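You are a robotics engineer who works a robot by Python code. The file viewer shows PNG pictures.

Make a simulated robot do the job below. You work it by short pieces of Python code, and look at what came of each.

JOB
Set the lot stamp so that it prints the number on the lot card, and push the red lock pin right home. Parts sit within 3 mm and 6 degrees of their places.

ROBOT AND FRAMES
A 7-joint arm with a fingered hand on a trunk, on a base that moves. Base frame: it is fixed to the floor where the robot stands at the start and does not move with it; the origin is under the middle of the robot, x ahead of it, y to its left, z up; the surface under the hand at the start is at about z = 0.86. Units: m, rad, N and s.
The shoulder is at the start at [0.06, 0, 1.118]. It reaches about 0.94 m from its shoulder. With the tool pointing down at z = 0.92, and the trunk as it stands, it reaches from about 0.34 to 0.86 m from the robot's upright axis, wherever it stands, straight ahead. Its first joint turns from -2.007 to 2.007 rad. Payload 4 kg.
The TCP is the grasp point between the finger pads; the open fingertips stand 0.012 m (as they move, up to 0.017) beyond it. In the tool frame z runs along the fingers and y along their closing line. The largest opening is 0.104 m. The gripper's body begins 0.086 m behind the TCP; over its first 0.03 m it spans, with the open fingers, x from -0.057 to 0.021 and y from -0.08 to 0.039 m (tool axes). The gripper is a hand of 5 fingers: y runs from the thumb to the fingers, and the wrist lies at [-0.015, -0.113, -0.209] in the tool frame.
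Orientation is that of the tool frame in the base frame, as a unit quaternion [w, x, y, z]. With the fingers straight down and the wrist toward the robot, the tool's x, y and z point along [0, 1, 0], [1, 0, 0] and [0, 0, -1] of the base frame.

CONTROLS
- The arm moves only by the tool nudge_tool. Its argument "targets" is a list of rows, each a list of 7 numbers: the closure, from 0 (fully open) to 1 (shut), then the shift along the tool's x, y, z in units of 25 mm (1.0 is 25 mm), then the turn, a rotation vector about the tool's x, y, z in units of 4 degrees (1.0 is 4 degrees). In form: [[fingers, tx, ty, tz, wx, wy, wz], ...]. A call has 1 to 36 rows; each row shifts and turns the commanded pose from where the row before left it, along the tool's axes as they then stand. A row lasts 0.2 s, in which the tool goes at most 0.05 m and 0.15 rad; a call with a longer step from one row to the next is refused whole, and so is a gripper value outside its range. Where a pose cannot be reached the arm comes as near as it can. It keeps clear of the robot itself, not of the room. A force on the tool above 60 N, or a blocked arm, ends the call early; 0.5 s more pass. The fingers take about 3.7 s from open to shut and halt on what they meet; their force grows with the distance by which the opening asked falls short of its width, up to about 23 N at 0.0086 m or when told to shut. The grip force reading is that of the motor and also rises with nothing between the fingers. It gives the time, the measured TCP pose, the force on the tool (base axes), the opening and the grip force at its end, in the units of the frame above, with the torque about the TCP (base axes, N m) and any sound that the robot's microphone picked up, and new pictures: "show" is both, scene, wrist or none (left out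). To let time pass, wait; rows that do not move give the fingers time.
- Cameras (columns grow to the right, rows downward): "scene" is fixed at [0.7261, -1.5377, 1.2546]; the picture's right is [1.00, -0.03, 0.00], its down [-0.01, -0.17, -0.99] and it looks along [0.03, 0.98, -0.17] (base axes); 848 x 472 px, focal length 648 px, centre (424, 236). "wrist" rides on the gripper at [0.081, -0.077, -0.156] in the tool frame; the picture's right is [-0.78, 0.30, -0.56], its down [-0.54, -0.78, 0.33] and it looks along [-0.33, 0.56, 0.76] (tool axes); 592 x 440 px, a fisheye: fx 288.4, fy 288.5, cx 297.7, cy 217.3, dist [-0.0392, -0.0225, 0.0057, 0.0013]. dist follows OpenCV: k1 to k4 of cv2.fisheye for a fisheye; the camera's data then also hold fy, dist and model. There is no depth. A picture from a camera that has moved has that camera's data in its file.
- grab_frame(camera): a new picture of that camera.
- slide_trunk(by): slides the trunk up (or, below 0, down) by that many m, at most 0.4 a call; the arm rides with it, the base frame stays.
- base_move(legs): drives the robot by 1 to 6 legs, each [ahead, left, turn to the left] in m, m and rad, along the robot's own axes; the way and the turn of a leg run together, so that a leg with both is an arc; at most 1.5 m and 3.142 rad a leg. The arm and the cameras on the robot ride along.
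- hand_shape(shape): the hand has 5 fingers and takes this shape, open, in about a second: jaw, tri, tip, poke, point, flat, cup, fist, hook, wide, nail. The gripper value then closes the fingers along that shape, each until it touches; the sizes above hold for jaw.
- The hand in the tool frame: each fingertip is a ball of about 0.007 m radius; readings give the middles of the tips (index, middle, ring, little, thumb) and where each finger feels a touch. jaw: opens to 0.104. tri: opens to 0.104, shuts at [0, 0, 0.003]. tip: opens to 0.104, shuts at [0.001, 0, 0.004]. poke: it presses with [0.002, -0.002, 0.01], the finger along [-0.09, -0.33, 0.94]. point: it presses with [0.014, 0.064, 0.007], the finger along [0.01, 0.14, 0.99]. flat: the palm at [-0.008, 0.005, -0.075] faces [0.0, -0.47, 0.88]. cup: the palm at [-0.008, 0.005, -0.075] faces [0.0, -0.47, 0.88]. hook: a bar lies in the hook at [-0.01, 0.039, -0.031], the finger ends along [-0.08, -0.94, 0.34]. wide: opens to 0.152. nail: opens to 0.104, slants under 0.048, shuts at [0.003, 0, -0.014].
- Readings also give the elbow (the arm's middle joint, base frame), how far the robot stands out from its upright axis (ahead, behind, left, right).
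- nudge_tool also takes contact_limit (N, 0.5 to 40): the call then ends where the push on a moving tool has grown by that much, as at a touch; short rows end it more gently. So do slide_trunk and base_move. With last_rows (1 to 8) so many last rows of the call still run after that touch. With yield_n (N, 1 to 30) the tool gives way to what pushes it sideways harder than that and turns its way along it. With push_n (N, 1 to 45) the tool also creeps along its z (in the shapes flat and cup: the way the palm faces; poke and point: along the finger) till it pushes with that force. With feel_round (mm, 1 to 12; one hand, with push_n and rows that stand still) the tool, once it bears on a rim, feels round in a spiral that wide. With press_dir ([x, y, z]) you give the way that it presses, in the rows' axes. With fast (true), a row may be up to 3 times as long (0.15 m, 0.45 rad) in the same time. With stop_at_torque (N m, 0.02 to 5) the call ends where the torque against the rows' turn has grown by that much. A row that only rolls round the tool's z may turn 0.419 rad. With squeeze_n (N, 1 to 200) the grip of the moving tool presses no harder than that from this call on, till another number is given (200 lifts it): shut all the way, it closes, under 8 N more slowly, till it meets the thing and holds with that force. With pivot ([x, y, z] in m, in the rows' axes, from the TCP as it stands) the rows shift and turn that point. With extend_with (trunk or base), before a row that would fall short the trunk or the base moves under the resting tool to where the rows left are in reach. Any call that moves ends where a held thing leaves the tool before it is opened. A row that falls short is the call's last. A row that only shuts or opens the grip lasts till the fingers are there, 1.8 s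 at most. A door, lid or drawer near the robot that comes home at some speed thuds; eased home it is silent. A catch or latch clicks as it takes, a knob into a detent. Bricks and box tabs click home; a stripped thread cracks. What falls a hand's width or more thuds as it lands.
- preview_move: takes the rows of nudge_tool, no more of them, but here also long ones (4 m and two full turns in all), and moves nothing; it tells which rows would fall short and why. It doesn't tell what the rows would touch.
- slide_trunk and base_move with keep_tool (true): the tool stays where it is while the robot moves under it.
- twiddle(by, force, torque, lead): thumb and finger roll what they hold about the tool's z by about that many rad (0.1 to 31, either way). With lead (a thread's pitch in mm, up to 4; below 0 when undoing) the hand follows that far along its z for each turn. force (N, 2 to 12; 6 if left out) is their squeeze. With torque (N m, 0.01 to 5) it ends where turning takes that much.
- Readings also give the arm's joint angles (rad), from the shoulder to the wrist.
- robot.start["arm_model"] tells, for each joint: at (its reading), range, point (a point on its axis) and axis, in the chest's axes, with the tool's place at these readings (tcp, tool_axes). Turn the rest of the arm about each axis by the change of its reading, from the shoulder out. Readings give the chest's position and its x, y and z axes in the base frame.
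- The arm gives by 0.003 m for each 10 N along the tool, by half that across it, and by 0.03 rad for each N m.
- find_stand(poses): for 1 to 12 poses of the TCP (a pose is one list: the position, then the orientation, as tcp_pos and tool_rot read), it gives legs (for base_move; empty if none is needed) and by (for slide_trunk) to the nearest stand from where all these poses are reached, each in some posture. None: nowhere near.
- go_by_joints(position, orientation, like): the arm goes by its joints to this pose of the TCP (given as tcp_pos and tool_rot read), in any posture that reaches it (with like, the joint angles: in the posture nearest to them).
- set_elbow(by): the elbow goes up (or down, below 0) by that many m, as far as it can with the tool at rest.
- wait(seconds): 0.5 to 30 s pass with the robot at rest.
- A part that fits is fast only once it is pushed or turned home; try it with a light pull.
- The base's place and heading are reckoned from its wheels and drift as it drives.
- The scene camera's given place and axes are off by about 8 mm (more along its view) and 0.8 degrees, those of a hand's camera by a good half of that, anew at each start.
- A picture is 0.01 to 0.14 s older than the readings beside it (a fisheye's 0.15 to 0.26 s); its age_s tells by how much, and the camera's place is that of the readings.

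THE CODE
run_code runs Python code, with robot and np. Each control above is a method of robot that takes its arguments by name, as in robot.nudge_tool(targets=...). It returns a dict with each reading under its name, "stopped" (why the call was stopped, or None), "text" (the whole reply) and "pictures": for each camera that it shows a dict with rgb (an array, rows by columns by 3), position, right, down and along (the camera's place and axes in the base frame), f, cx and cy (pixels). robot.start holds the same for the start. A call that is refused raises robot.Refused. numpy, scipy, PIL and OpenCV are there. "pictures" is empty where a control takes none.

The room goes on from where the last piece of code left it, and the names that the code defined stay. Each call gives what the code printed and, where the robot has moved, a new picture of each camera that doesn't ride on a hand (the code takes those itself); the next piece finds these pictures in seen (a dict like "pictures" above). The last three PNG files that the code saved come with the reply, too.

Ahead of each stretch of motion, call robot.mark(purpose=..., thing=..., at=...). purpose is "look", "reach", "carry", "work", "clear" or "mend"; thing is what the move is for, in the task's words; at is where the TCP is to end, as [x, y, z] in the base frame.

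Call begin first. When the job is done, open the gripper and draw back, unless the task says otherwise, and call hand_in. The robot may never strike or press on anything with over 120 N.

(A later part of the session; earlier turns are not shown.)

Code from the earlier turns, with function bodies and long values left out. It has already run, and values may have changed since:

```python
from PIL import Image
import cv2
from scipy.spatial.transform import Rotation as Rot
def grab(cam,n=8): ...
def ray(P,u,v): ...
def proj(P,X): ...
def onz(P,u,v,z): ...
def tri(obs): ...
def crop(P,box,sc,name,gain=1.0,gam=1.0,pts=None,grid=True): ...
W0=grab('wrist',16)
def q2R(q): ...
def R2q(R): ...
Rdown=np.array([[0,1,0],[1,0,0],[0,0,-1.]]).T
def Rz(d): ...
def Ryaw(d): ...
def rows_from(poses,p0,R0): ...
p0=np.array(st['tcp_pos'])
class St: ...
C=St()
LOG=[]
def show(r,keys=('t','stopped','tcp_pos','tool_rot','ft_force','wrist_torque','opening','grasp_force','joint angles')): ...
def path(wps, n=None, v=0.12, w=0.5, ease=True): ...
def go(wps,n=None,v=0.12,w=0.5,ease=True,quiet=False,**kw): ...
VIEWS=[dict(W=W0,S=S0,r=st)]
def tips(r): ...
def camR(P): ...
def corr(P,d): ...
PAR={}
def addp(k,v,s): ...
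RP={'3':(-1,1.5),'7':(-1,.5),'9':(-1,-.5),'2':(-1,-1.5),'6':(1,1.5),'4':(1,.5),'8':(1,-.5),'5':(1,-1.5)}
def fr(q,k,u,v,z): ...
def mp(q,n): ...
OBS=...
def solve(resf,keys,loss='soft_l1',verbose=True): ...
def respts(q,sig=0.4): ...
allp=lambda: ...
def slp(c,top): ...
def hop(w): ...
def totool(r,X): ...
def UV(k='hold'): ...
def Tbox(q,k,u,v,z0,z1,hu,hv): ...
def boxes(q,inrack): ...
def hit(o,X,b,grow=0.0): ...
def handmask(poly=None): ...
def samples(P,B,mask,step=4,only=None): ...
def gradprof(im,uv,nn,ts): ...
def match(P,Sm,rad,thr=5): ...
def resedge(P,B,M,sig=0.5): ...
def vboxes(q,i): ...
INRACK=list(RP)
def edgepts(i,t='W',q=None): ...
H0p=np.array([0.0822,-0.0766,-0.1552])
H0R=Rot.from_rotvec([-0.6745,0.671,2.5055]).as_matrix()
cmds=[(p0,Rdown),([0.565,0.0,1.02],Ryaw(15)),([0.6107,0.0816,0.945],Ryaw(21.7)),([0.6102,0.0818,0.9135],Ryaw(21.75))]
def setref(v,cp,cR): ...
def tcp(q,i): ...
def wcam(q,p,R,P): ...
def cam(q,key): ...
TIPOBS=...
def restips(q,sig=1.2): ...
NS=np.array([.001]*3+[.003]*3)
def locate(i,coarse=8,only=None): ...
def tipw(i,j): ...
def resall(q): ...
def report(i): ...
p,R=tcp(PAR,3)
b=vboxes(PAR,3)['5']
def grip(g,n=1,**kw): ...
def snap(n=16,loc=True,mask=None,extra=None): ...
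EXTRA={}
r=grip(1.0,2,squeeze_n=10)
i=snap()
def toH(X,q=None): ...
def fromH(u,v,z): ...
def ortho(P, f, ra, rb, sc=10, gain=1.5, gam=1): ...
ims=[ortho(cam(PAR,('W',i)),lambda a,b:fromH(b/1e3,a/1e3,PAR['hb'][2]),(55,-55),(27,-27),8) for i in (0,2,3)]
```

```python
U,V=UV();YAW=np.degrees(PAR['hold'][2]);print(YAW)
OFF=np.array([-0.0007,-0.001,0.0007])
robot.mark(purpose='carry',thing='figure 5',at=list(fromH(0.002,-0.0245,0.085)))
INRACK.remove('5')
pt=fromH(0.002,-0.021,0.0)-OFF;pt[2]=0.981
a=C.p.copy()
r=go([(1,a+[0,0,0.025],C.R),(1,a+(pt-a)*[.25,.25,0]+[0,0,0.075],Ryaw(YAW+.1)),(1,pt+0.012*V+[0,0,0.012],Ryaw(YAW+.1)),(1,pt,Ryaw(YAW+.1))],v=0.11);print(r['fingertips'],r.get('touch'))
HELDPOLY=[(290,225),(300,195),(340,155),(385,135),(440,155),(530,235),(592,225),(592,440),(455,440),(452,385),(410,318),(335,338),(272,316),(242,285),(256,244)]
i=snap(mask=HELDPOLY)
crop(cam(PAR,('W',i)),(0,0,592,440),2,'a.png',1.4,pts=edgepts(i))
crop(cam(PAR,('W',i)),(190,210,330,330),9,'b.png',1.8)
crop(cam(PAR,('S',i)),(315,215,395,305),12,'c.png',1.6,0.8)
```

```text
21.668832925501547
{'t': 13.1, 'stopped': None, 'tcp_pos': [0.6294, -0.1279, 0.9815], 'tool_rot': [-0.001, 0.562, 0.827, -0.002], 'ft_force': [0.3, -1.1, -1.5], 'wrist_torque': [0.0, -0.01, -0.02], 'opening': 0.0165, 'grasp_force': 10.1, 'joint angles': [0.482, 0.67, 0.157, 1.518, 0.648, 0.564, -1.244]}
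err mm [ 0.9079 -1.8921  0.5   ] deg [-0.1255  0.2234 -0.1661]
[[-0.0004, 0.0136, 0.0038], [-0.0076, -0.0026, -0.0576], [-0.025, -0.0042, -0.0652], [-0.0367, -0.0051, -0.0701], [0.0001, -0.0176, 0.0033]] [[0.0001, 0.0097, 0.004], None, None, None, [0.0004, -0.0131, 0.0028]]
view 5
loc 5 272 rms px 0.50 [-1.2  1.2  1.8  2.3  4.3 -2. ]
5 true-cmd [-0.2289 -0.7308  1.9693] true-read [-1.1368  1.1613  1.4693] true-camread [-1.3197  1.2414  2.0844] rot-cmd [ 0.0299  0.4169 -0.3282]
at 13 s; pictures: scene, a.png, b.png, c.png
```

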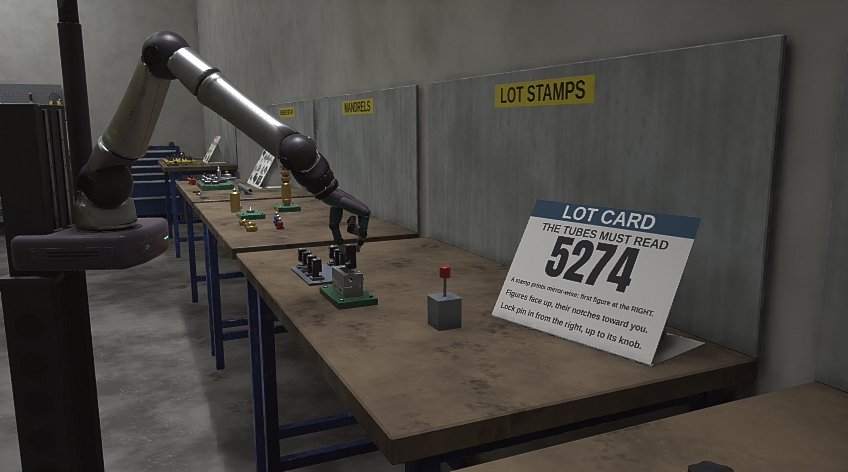

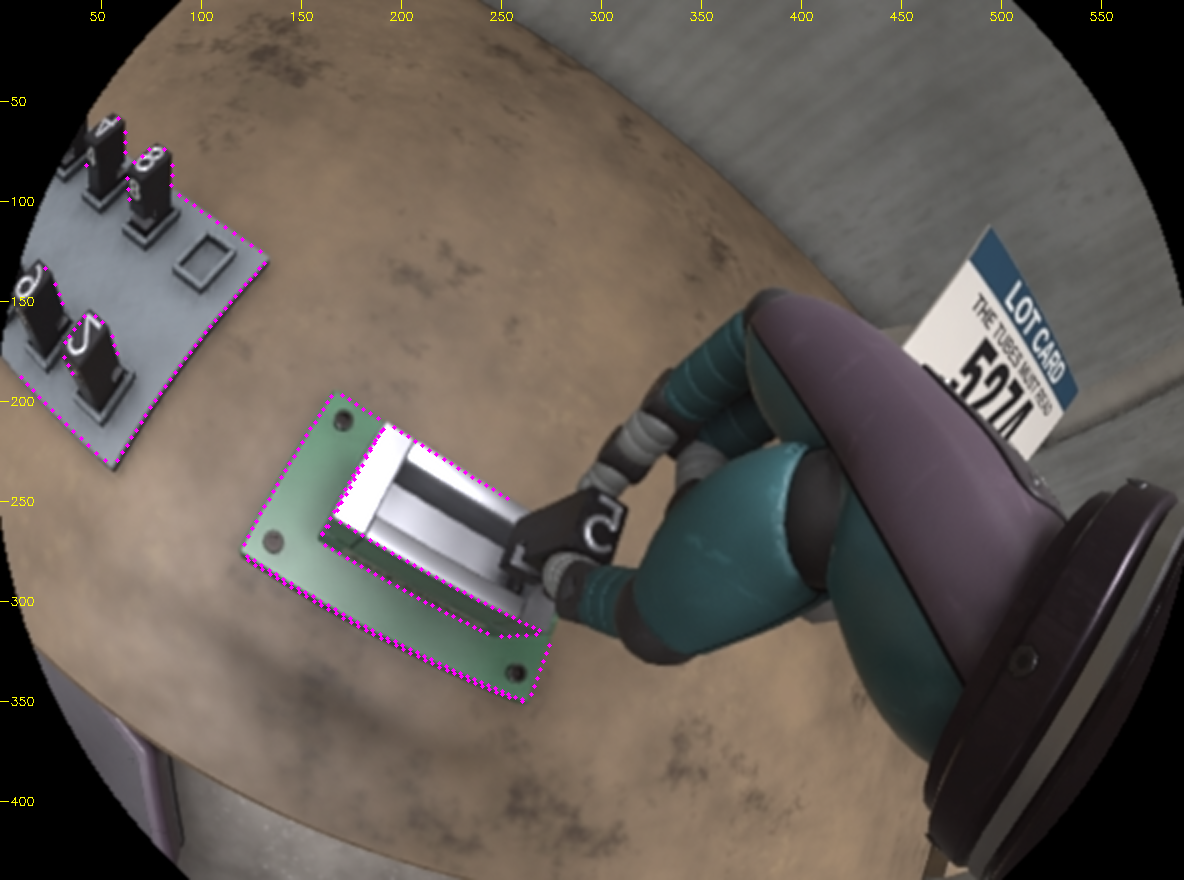

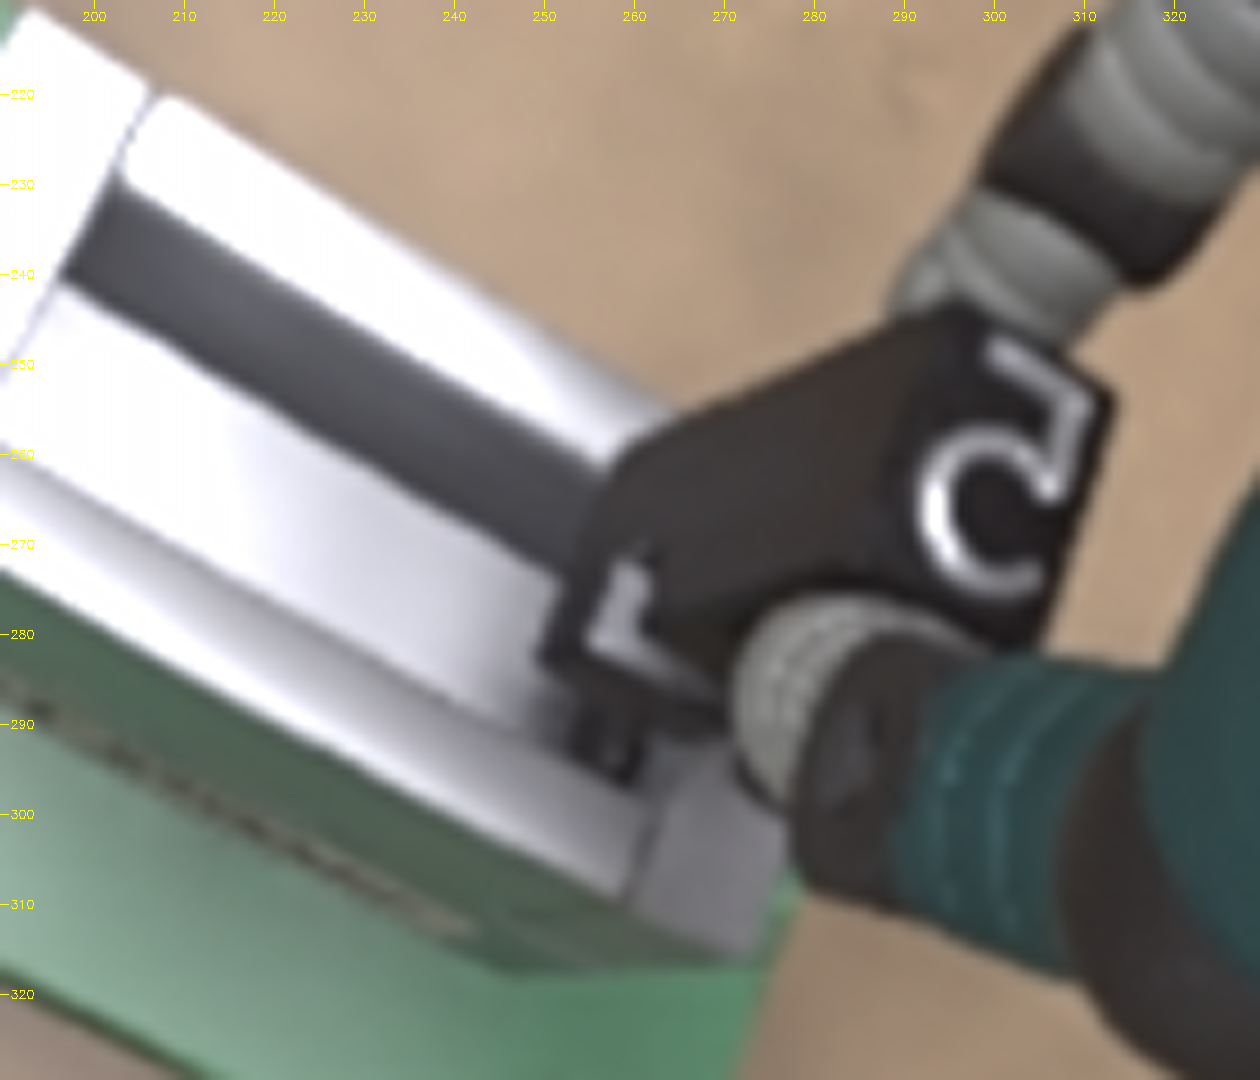

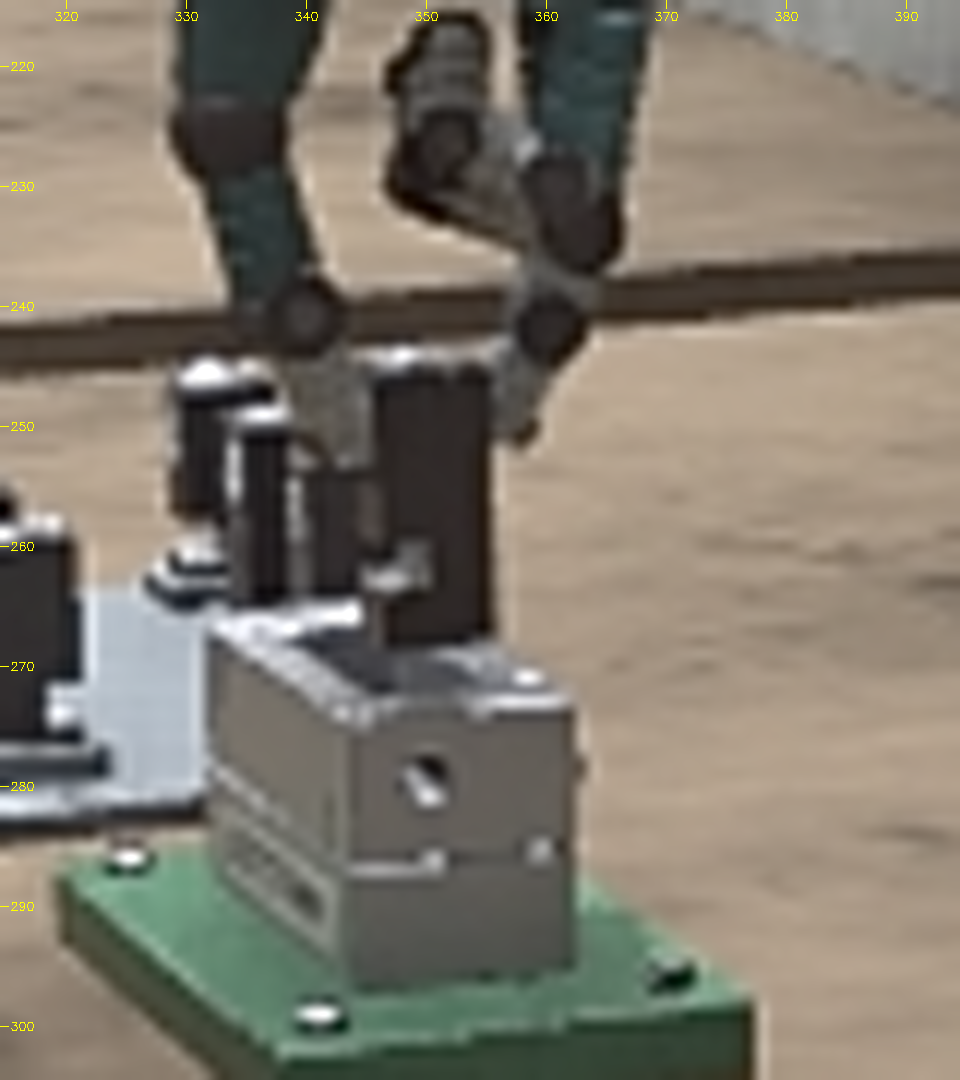

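```python
OBS[('W',5)]=[(slp('BL',1),202.3,229.3)]
OBS.pop(('W',5))
solve(resall,list(PAR),verbose=False)
for j in range(6): locate(j,0)
solve(resall,list(PAR),verbose=False)
for k in ['w','s','rack','hold','zt','hb','gp','rp','ty','sl','ho']: print(k,PAR[k]*1e3)
for j in range(6): report(j)
TH=np.array([0.0106,0.0076,0.026])
def heldbox(q,i,key):
    p,R=tcp(q,i);d=q[key];Rb=R@Rot.from_rotvec(d[3:]).as_matrix()@Rdown.T   # box axes: u,v,up
    return (p+R@d[:3]-Rb[:,2]*(TH[2]-0.010),Rb,TH)   # d[:3]: point 10 mm under the top, in tool
THUMB=np.zeros((440,592),np.uint8);cv2.fillPoly(THUMB,[np.array([(268,280),(276,272),(292,272),(305,279),(318,279),(318,225),(592,225),(592,440),(268,330)],np.int32)],1)
def fitheld(i,z=0.0035,scene=True):
    key='h%d'%i;r=VIEWS[i]['r'];ft=np.array(r['fingertips']);y=(ft[0,1]+ft[4,1])/2
    addp(key,[0,y,z,0,0,0],np.array([.002,.0007,.0007,.05,.05,.05]))
    P=cam(PAR,('W',i))
    for rad in(4,3,2,1.5,1.2):
        M=match(P,samples(P,{'held':heldbox(PAR,i,key)},THUMB,2),rad,3)
        solve(lambda q:resedge(P,{'held':heldbox(q,i,key)},M,0.7),[key],verbose=rad==1.2)
    c,Rb,h=b=heldbox(PAR,i,key)
    print('top',toH(c+Rb[:,2]*h[2])*1e3,'bottom',toH(c-Rb[:,2]*h[2])*1e3,'rot (u,v,z) deg',np.degrees(Rot.from_matrix(Rz(np.degrees(PAR['hold'][2])).T@Rb).as_rotvec()))
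    pts=[c+Rb@(E*h) for _,E,_,_ in samples(P,{'held':b},THUMB,2)]
    crop(P,(190,210,330,330),8,'b.png',1.8,0.8,pts=pts+edgepts(i))
    crop(cam(PAR,('S',i)),(320,225,380,300),12,'c.png',1.6,0.8,pts=[c+Rb@(np.array([a,-1,t])*h) for a in(-1,1) for t in np.linspace(-1,1,6)])
    VIEWS[i]['held']=PAR.pop(key);return b
b=fitheld(5)
```

```text
loc 0 204 rms px 0.25 [ 0.4 -1.4  0.4 -2.1  0.6 -2.3]
loc 1 211 rms px 0.27 [ 0.3 -0.9 -1.2 -0.5  0.1 -0.2]
loc 2 354 rms px 0.29 [-0.2 -1.3 -0.  -0.6 -0.1  0.5]
loc 3 388 rms px 0.30 [0.2 1.8 0.4 1.5 0.  1. ]
loc 4 369 rms px 0.29 [ 0.5  1.2 -0.7  0.7 -0.1  0.6]
loc 5 264 rms px 0.43 [-0.9  0.7  1.1  2.   3.  -1.6]
w [ 2.7686  7.8592 10.3434 -4.2369 -4.329   4.6839]
s [ 3.3738  5.5276  7.3516 -0.9628  9.9815  8.5069]
rack [544.5243 131.8349 378.5151]
hold [ 618.3763 -108.4449  377.7159]
zt [860.8621]
hb [21.5256 46.4556 65.7574]
gp [44.8798 75.0824 14.0882]
rp [69.3834 99.2901  7.4224]
ty [10.5305  7.6104 59.3632]
sl [12.0933 33.8739 39.2016 64.9845]
ho [-7.0787 54.0278]
0 true-cmd [ 0.5621 -1.3502  0.4082] true-read [ 0.5621 -1.3502  0.4082] true-camread [-0.3785 -1.503   0.1183] rot-cmd [-0.0751  0.0141 -0.0971]
1 true-cmd [-0.5852 -2.3492  0.6255] true-read [ 0.0148 -0.4492 -1.0745] true-camread [-0.0559 -1.5462 -1.1321] rot-cmd [-0.1906  0.1843 -0.0444]
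2 true-cmd [-0.5213 -1.4459  1.1079] true-read [-0.9213 -0.8459 -0.1921] true-camread [ 0.5248 -1.7913  0.1498] rot-cmd [-0.1525  0.192  -0.084 ]
3 true-cmd [-0.984  -0.8227  0.7826] true-read [ 0.416   1.4773 -0.2174] true-camread [-0.1068  2.0671  1.141 ] rot-cmd [-0.1194  0.1256 -0.0958]
4 true-cmd [-0.2534 -1.3078 -0.2234] true-read [ 0.6466  0.8922 -1.3234] true-camread [0.249  1.4193 0.0721] rot-cmd [-0.0958  0.0455 -0.124 ]
5 true-cmd [ 0.1118 -1.1707  1.3132] true-read [-0.7962  0.7213  0.8132] true-camread [-0.979   0.8014  1.4283] rot-cmd [-0.0023  0.3416 -0.2979]
h5 [ -0.52  -2.36   3.7  -25.15  -1.15 -12.27] +- [ 0.32  0.38  0.58  9.04  5.65 19.39]
rms 0.66769323283171
top [  0.016  -21.6979 127.7646] bottom [  1.0354 -21.6403  75.7747] rot (u,v,z) deg [ 0.0582 -1.1235  0.5313]
at 13 s; pictures: b.png, c.png
```

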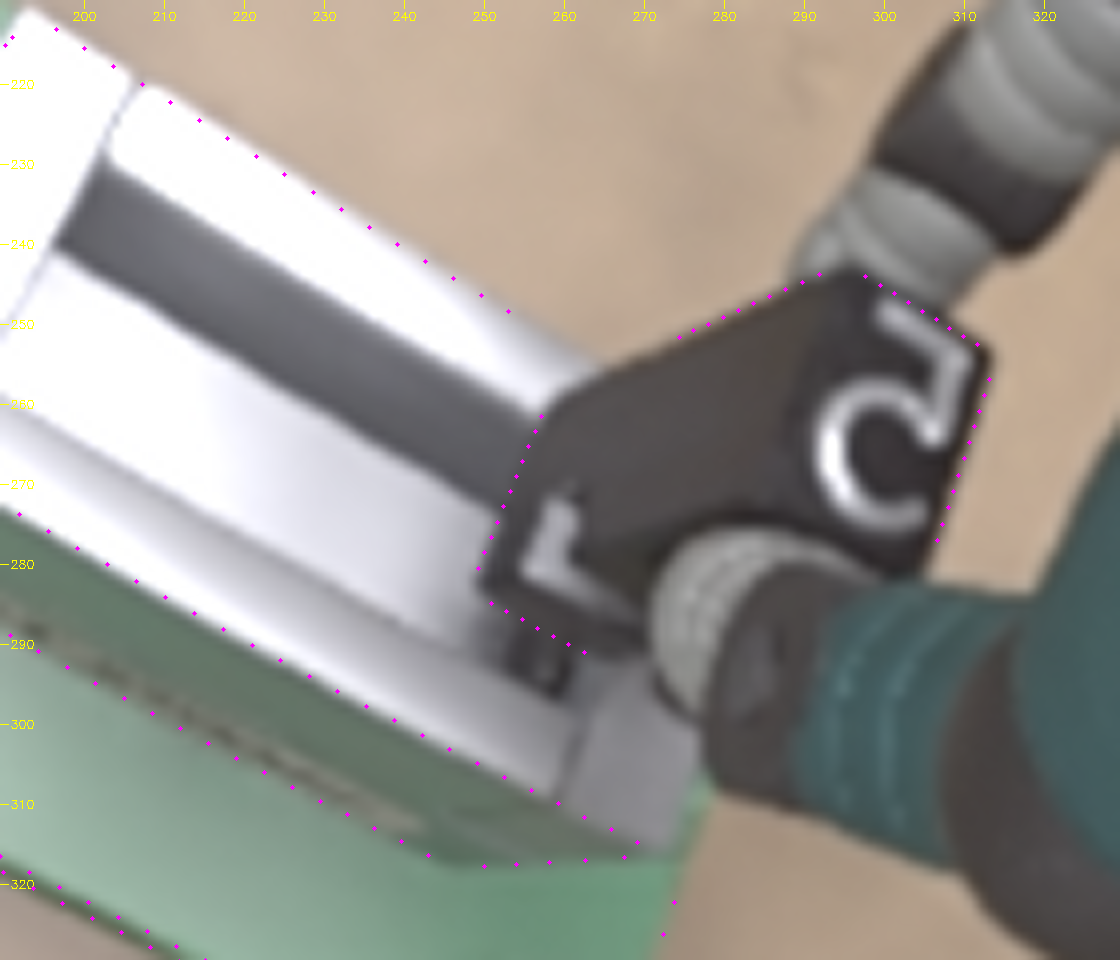

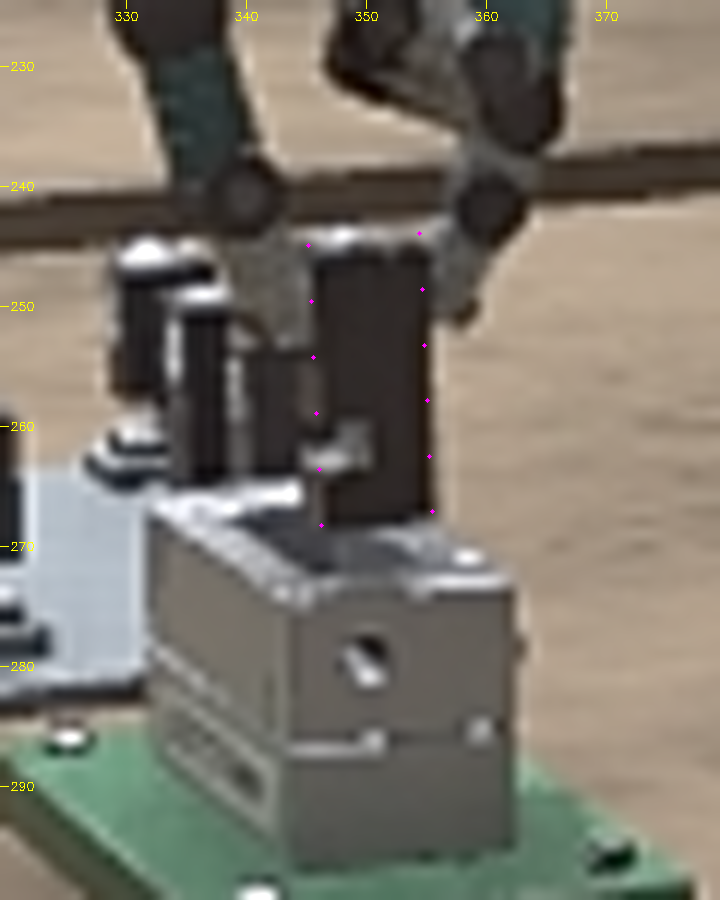

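```python
def aim(i,b,u,v,zb):
    c,Rb,h=b;p,R=tcp(PAR,i);cp,cR=VIEWS[i]['cmd'];dR=Rz(np.degrees(PAR['hold'][2]))@Rb.T
    cd=fromH(u/1e3,v/1e3,zb/1e3+h[2]);return (1,cp+(cd-dR@(c-p)-p),dR@cR)
r=go([aim(5,b,-.4,-23.2,67),aim(5,b,-.4,-23.5,58),aim(5,b,-.4,-25.2,43),aim(5,b,-.4,-25.2,38.5)],v=0.025,contact_limit=4);print(r['text'])
i=snap(mask=HELDPOLY)
crop(cam(PAR,('W',i)),(190,190,340,330),8,'b.png',1.6,0.8,pts=edgepts(i))
crop(cam(PAR,('S',i)),(320,225,380,300),12,'c.png',1.6,0.8)
def heldnow(i,j):
    q=dict(PAR);q['h']=VIEWS[j]['held'];c,Rb,h=b=heldbox(q,i,'h');print('top',toH(c+Rb[:,2]*h[2])*1e3,'bottom',toH(c-Rb[:,2]*h[2])*1e3);return b
heldnow(i,5)
```

```text
{'t': 15.4, 'stopped': None, 'tcp_pos': [0.6298, -0.1295, 0.9454], 'tool_rot': [-0.004, 0.566, 0.825, -0.008], 'ft_force': [-0.3, 0.7, 1.1], 'wrist_torque': [0.0, -0.02, -0.01], 'opening': 0.0165, 'grasp_force': 9.5, 'joint angles': [0.49, 0.738, 0.175, 1.522, 0.653, 0.503, -1.278]}
err mm [ 0.5033 -0.0115  1.7146] deg [-0.035  -0.1301 -0.1416]
t: 15.4
tcp_pos: [0.6298, -0.1295, 0.9454]
tool_rot: [-0.004, 0.566, 0.825, -0.008]
ft_force: [-0.3, 0.7, 1.1]
wrist_torque: [0.0, -0.02, -0.01]
opening: 0.0165
grasp_force: 9.5
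shape: tip
fingertips: [[-0.0004, 0.0126, 0.0041], [-0.0076, -0.0026, -0.0576], [-0.025, -0.0042, -0.0652], [-0.0367, -0.0051, -0.0701], [0.0001, -0.0176, 0.0033]]
touch: [[0.0001, 0.0089, 0.0037], -, -, -, [0.0003, -0.0132, 0.0031]]
joint angles: [0.49, 0.738, 0.175, 1.522, 0.653, 0.503, -1.278]
elbow: [0.2649, -0.1123, 1.3764]
joints allow a turn about the tool's z of: [3.142, -1.92]
trunk travel left (down, up): [-0.698, 0.292]
robot x, y, heading: [0.0017, -0.0001, -0.004]
stands out: [0.68, 0.276, 0.276, 0.276]
chest position: [0.0019, -0.0004, 1.1184]
chest axes: [[1.0, 0.0001, -0.0016], [-0.0001, 1.0, 0.0], [0.0016, 0.0, 1.0]]
view 6
loc 6 258 rms px 0.43 [ 0.8 -0.9  1.5  3.6  4.3 -1.4]
6 true-cmd [ 0.7247 -1.7503  3.268 ] true-read [ 0.2214 -1.7388  1.5535] true-camread [ 1.3472 -0.0066  1.4852] rot-cmd [ 0.1685  0.1746 -0.1934]
top [ -0.0672 -25.9804  92.4447] bottom [  0.1298 -25.8897  40.4451]
at 15 s; pictures: scene, b.png, c.png
```

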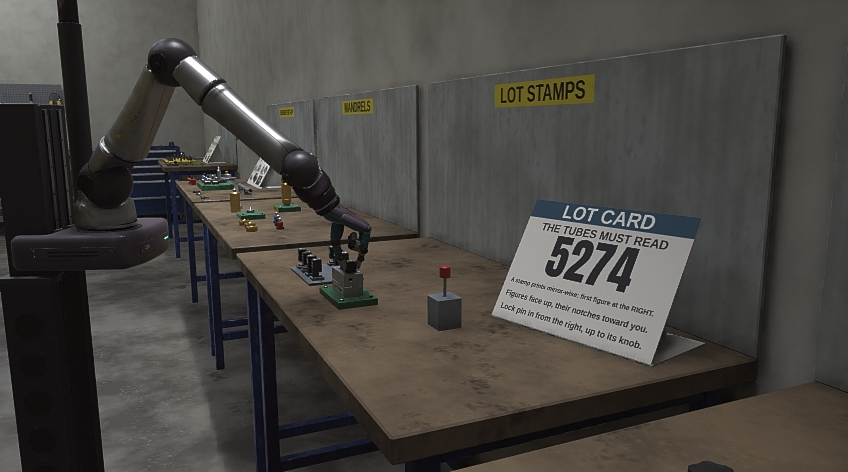

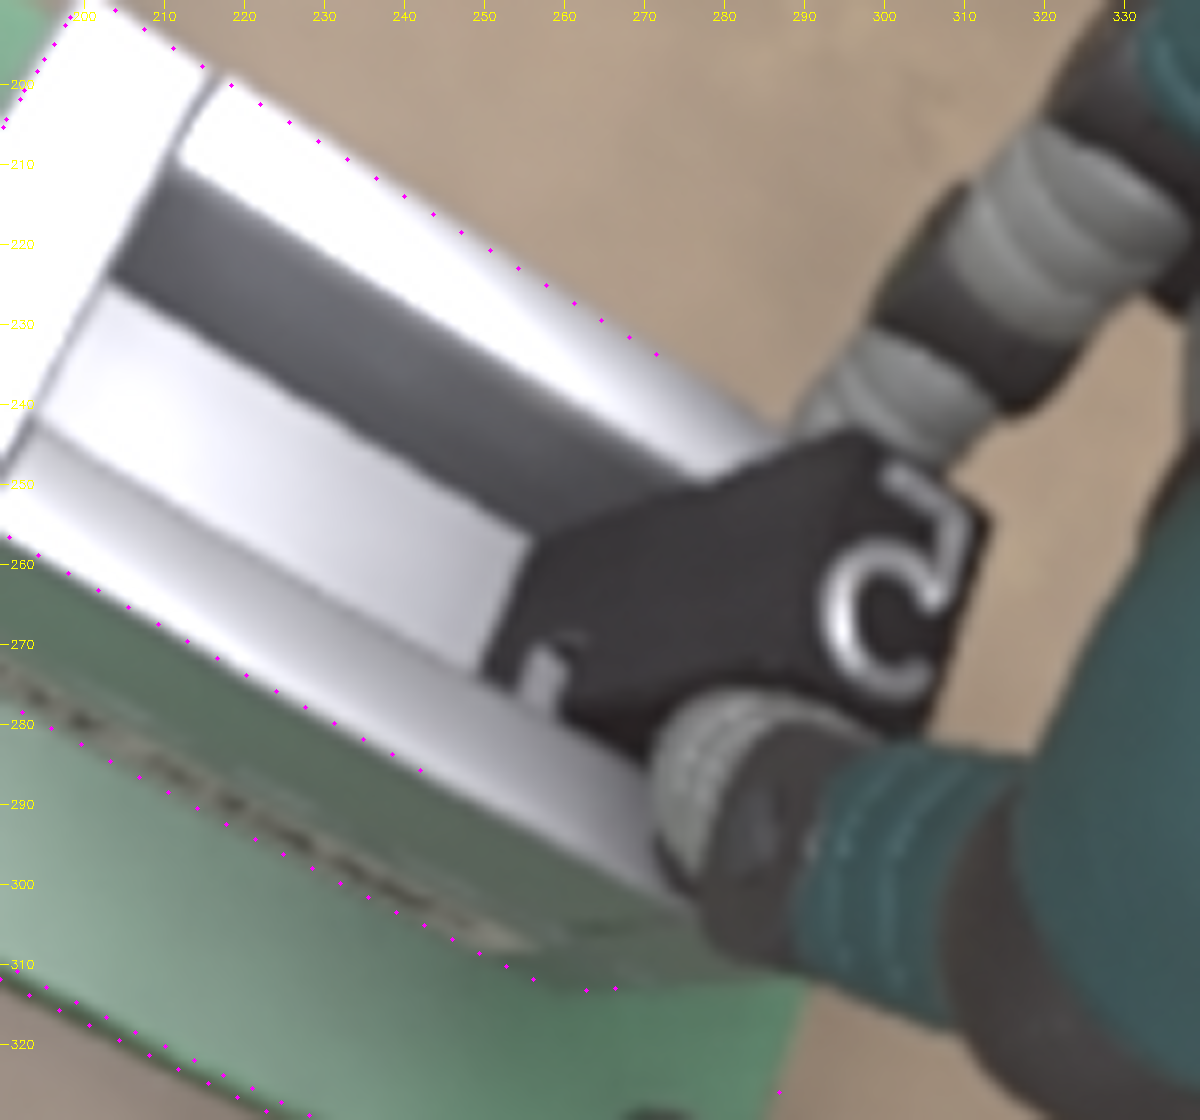

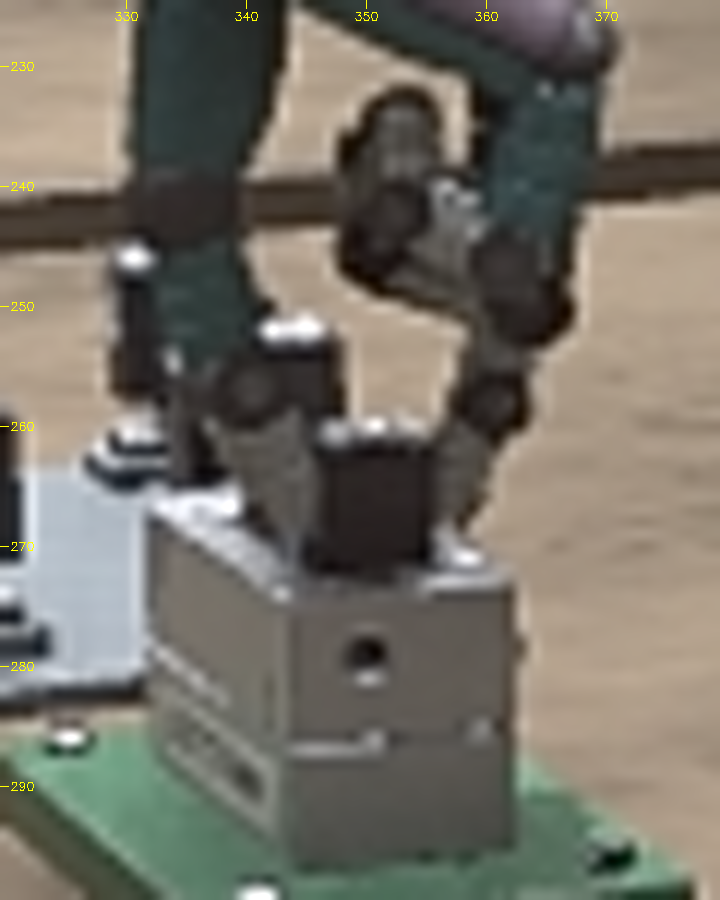

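```python
def tpos(k):
    c,R,h=boxes(PAR,[k])[k];return c+[0,0,h[2]]
def prev(wps,**kw):
    poses=path(wps,**kw);print(len(poses),robot.preview_move(targets=rows_from(poses[:36],C.p,C.R))['text'])
t=tpos('2');print(t)
a=C.p.copy();g2=t-0.002*U;g2[2]=0.945
wp=[(0.6,a+[0,0,0.035],C.R),(0.6,a+(g2-a)*0.3+[0,0,0.06],Ryaw(YAW-55)),(0.6,g2+[0,-0.01,0.035],Ryaw(YAW-165)),(0.6,g2,Ryaw(YAW-180))]
prev(wp,v=0.12,w=0.65)
prev(wp+[(0.6,g2-[0,0,0.032],Ryaw(YAW-180))],v=0.12,w=0.65)
```

```text
[0.5312 0.0489 0.9202]
28 every row is in reach
fingertips at the last pose, as now bent (base frame): [[0.518, 0.043, 0.942], [0.529, 0.056, 1.004], [0.524, 0.072, 1.011], [0.521, 0.084, 1.016], [0.547, 0.054, 0.943]]
29 every row is in reach
fingertips at the last pose, as now bent (base frame): [[0.518, 0.043, 0.91], [0.529, 0.056, 0.972], [0.524, 0.072, 0.979], [0.521, 0.084, 0.984], [0.547, 0.054, 0.911]]
at 15 s; pictures: scene
```

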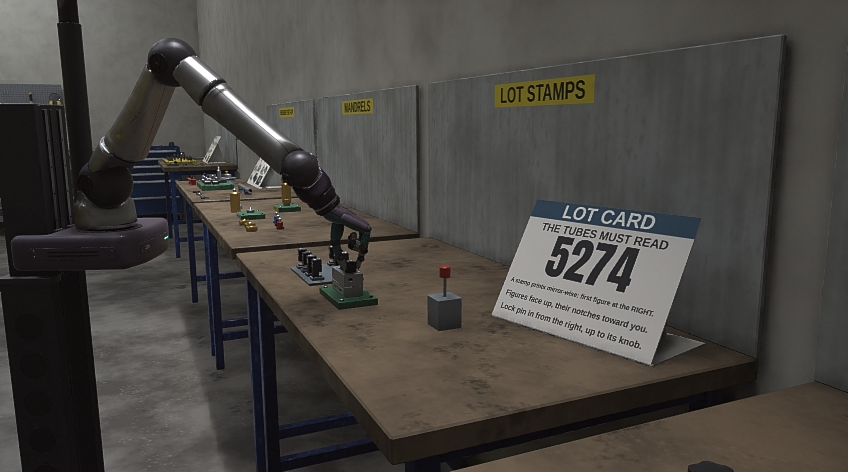

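```python
robot.mark(purpose='clear',thing='figure 5',at=list(a+[0,0,0.035]))
r=grip(0.6);print(r['opening'],r['fingertips'],r.get('touch'))
assert r['opening']>0.032
robot.mark(purpose='reach',thing='figure 2',at=[g2[0],g2[1],0.914])
r=go(wp,v=0.12,w=0.65);print(r['text'])
i=snap()
crop(cam(PAR,('W',i)),(0,0,592,440),2,'a.png',1.4,pts=edgepts(i))
crop(cam(PAR,('S',i)),(280,215,380,305),10,'c.png',1.6,0.8)
```

```text
0.0408 [[-0.0002, 0.0285, 0.004], [-0.0085, -0.0037, -0.0472], [-0.0253, -0.0073, -0.057], [-0.0355, -0.008, -0.0617], [0.0001, -0.0294, 0.0032]] None
{'t': 22.9, 'stopped': None, 'tcp_pos': [0.5298, 0.0468, 0.9467], 'tool_rot': [0.002, 0.827, -0.562, 0.0], 'ft_force': [-0.6, 1.1, -0.2], 'wrist_torque': [0.01, 0.03, 0.02], 'opening': 0.0408, 'grasp_force': 0.0, 'joint angles': [-0.742, 1.271, -1.234, 1.196, 0.719, 1.861, 2.375]}
err mm [ 0.47   -1.4078  1.7   ] deg [-0.1897  0.1287 -0.0661]
t: 22.9
tcp_pos: [0.5298, 0.0468, 0.9467]
tool_rot: [0.002, 0.827, -0.562, 0.0]
ft_force: [-0.6, 1.1, -0.2]
wrist_torque: [0.01, 0.03, 0.02]
opening: 0.0408
grasp_force: 0.0
shape: tip
fingertips: [[-0.0002, 0.0285, 0.004], [-0.0085, -0.0037, -0.0472], [-0.0247, -0.0063, -0.0559], [-0.0375, -0.0086, -0.0614], [0.0001, -0.0294, 0.0032]]
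joint angles: [-0.742, 1.271, -1.234, 1.196, 0.719, 1.861, 2.375]
elbow: [0.307, 0.2273, 1.2189]
joints allow a turn about the tool's z of: [0.698, -6.283]
trunk travel left (down, up): [-0.698, 0.292]
robot x, y, heading: [0.0017, -0.0001, -0.004]
stands out: [0.692, 0.276, 0.308, 0.276]
chest position: [0.0021, 0.0012, 1.1182]
chest axes: [[1.0, 0.0, -0.0019], [0.0, 1.0, -0.0015], [0.0019, 0.0015, 1.0]]
view 7
loc 7 321 rms px 0.38 [-0.7 -2.   0.9 -3.  -2.7 13.3]
7 true-cmd [ 0.4045 -2.2099  2.2648] true-read [-0.0655 -0.8021  0.5648] true-camread [-1.2491 -3.2547  1.2149] rot-cmd [-0.4748 -0.0421  0.7209]
at 23 s; pictures: scene, a.png, c.png
```

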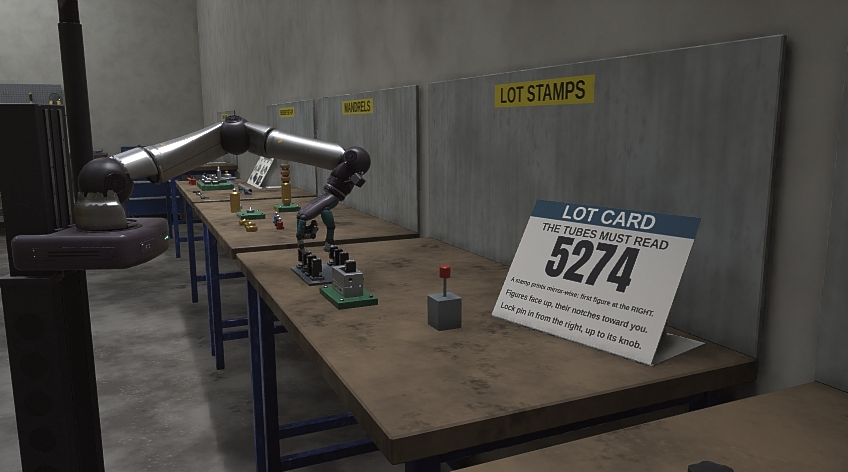

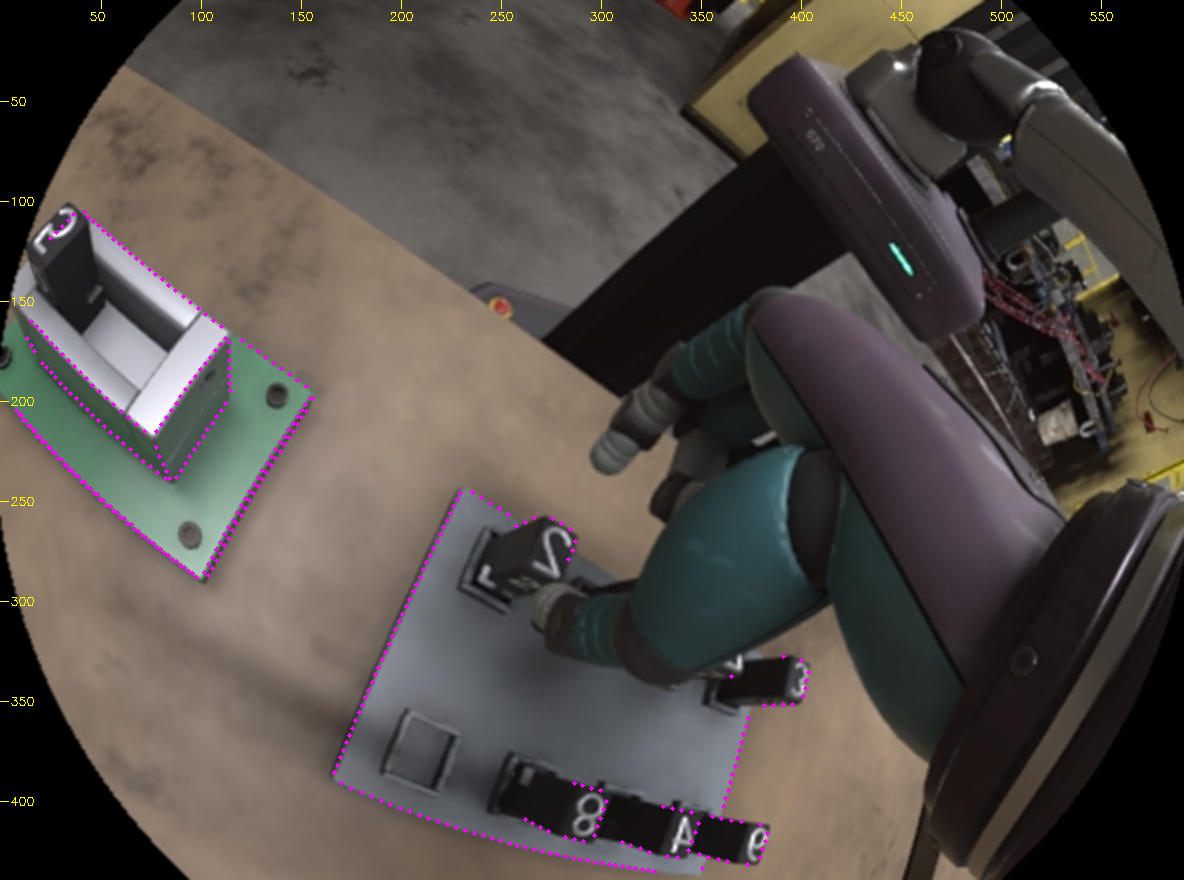

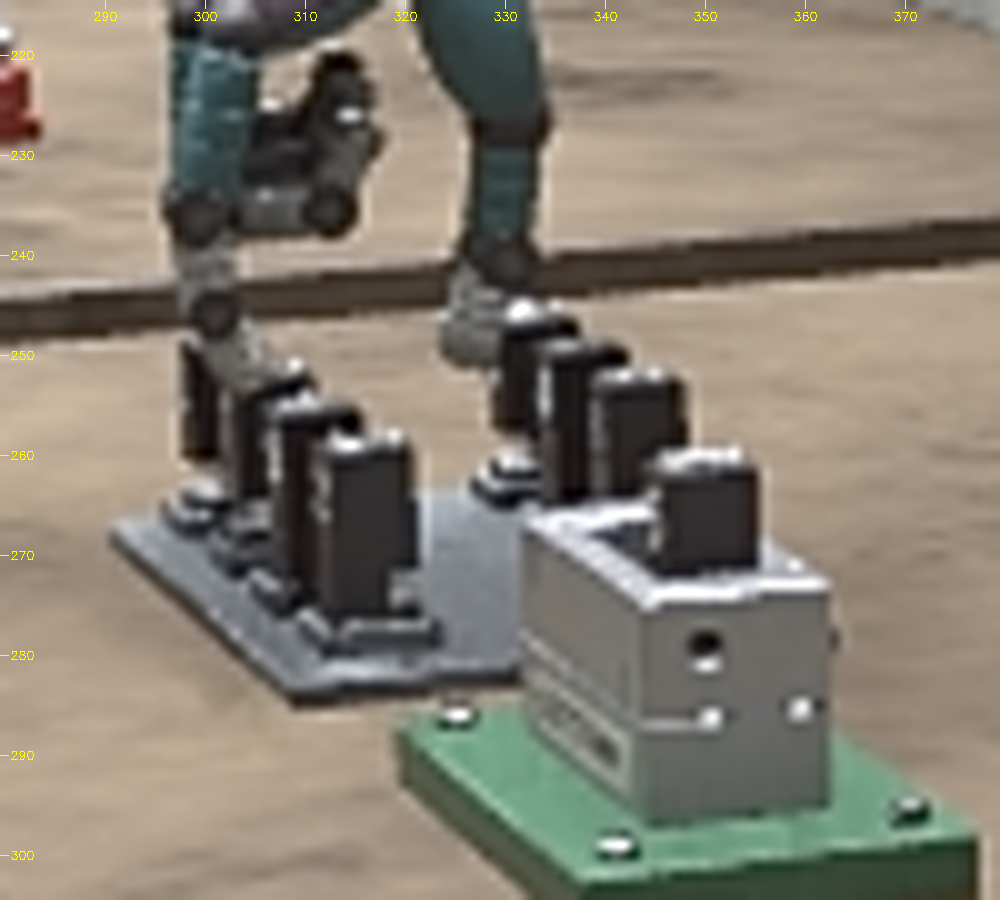

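```python
def placed(k):
    def f(q,i):
        d=q['p'+k];return (fr(q,'hold',d[0],d[1],d[2]+TH[2]),Rz(np.degrees(q['hold'][2]+d[3])),TH)
    return f
addp('p5',[0,-.0255,.0395,0],np.array([.001,.001,.001,.02]));EXTRA['P5']=placed('5');VIEWS[7]['extra']=dict(EXTRA)
locate(7,0)
def refit(js):
    solve(resall,list(PAR),verbose=False)
    for j in js: locate(j,0)
    solve(resall,list(PAR),verbose=False)
    for k in PAR:
        if k[0] not in 'no': print(k,np.round(PAR[k]*1e3,2))
    for j in js: report(j)
refit(range(8))
p,R=tcp(PAR,7);print('2 top in tool',(tpos('2')-p)@R*1e3,'world',(tpos('2')-p)*1e3)
crop(cam(PAR,('W',7)),(215,200,345,340),8,'b.png',1.8,pts=edgepts(7)+[tipw(7,0)(PAR),tipw(7,4)(PAR)])
crop(cam(PAR,('W',7)),(0,90,130,250),7,'a.png',1.5,pts=edgepts(7))
```

```text
loc 7 320 rms px 0.37 [-0.7 -2.1  0.8 -2.2 -2.7 13.2]
loc 0 203 rms px 0.25 [ 0.4 -1.3  0.2 -2.   0.6 -2.8]
loc 1 217 rms px 0.31 [ 0.3 -0.7 -1.4 -0.5  0.2 -1.4]
loc 2 355 rms px 0.30 [-0.1 -1.1 -0.2 -1.2 -1.3 -1.2]
loc 3 384 rms px 0.30 [ 0.2  2.1  0.3  0.9 -1.1 -0.7]
loc 4 370 rms px 0.30 [ 0.5  1.5 -0.8  0.1 -1.3 -1.1]
loc 5 261 rms px 0.39 [-1.1  1.   0.6  1.3  2.4 -2.8]
loc 6 256 rms px 0.39 [ 0.6 -0.5  1.   2.3  2.3 -2.1]
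loc 7 320 rms px 0.33 [-0.5 -1.2  0.4 -0.2 -2.  10.8]
w [ 2.96  7.42 10.38 -5.02 -5.75  5.36]
s [ 0.82  4.91  8.7  -1.54 11.54  9.59]
rack [544.83 132.61 376.57]
hold [ 618.06 -107.75  375.33]
rp [69.49 99.42  7.3 ]
pitch [85.14 48.06]
ty [10.54  7.62 59.34]
zt [860.62]
hb [21.49 46.43 66.07]
gp [44.77 74.84 14.16]
sc [32.99 63.04 16.54]
sl [12.09 33.82 39.45 65.22]
ho [-7.08 54.29]
p5 [ -0.09 -25.45  39.5    0.08]
0 true-cmd [ 0.5608 -1.2084  0.2243] true-read [ 0.5608 -1.2084  0.2243] true-camread [-0.3798 -1.3612 -0.0655] rot-cmd [-0.0651  0.0117 -0.1313]
1 true-cmd [-0.577  -2.0967  0.4515] true-read [ 0.023  -0.1967 -1.2485] true-camread [-0.0477 -1.2937 -1.3061] rot-cmd [-0.1955  0.1713 -0.1135]
2 true-cmd [-0.4549 -1.1475  0.9714] true-read [-0.8549 -0.5475 -0.3286] true-camread [ 0.5911 -1.4929  0.0134] rot-cmd [-0.1853  0.1341 -0.1826]
3 true-cmd [-0.9234 -0.5111  0.609 ] true-read [ 0.4766  1.7889 -0.391 ] true-camread [-0.0462  2.3786  0.9674] rot-cmd [-0.1549  0.0725 -0.1911]
4 true-cmd [-0.2056 -1.0012 -0.392 ] true-read [ 0.6944  1.1988 -1.492 ] true-camread [ 0.2968  1.7259 -0.0965] rot-cmd [-0.1335 -0.0145 -0.224 ]
5 true-cmd [-0.0807 -0.8794  0.7633] true-read [-0.9886  1.0127  0.2633] true-camread [-1.1715  1.0928  0.8785] rot-cmd [-0.0257  0.3022 -0.3721]
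6 true-cmd [ 0.4671 -1.3166  2.7803] true-read [-0.0362 -1.3051  1.0657] true-camread [1.0896 0.4271 0.9974] rot-cmd [ 0.0756  0.0524 -0.2447]
7 true-cmd [ 0.588  -1.3525  1.7753] true-read [0.118  0.0553 0.0753] true-camread [-1.0656 -2.3974  0.7253] rot-cmd [-0.3258  0.      0.5663]
2 top in tool [-2.216  -2.3702 26.797 ] world [  1.3561   2.7957 -26.8133]
at 23 s; pictures: b.png, a.png
```

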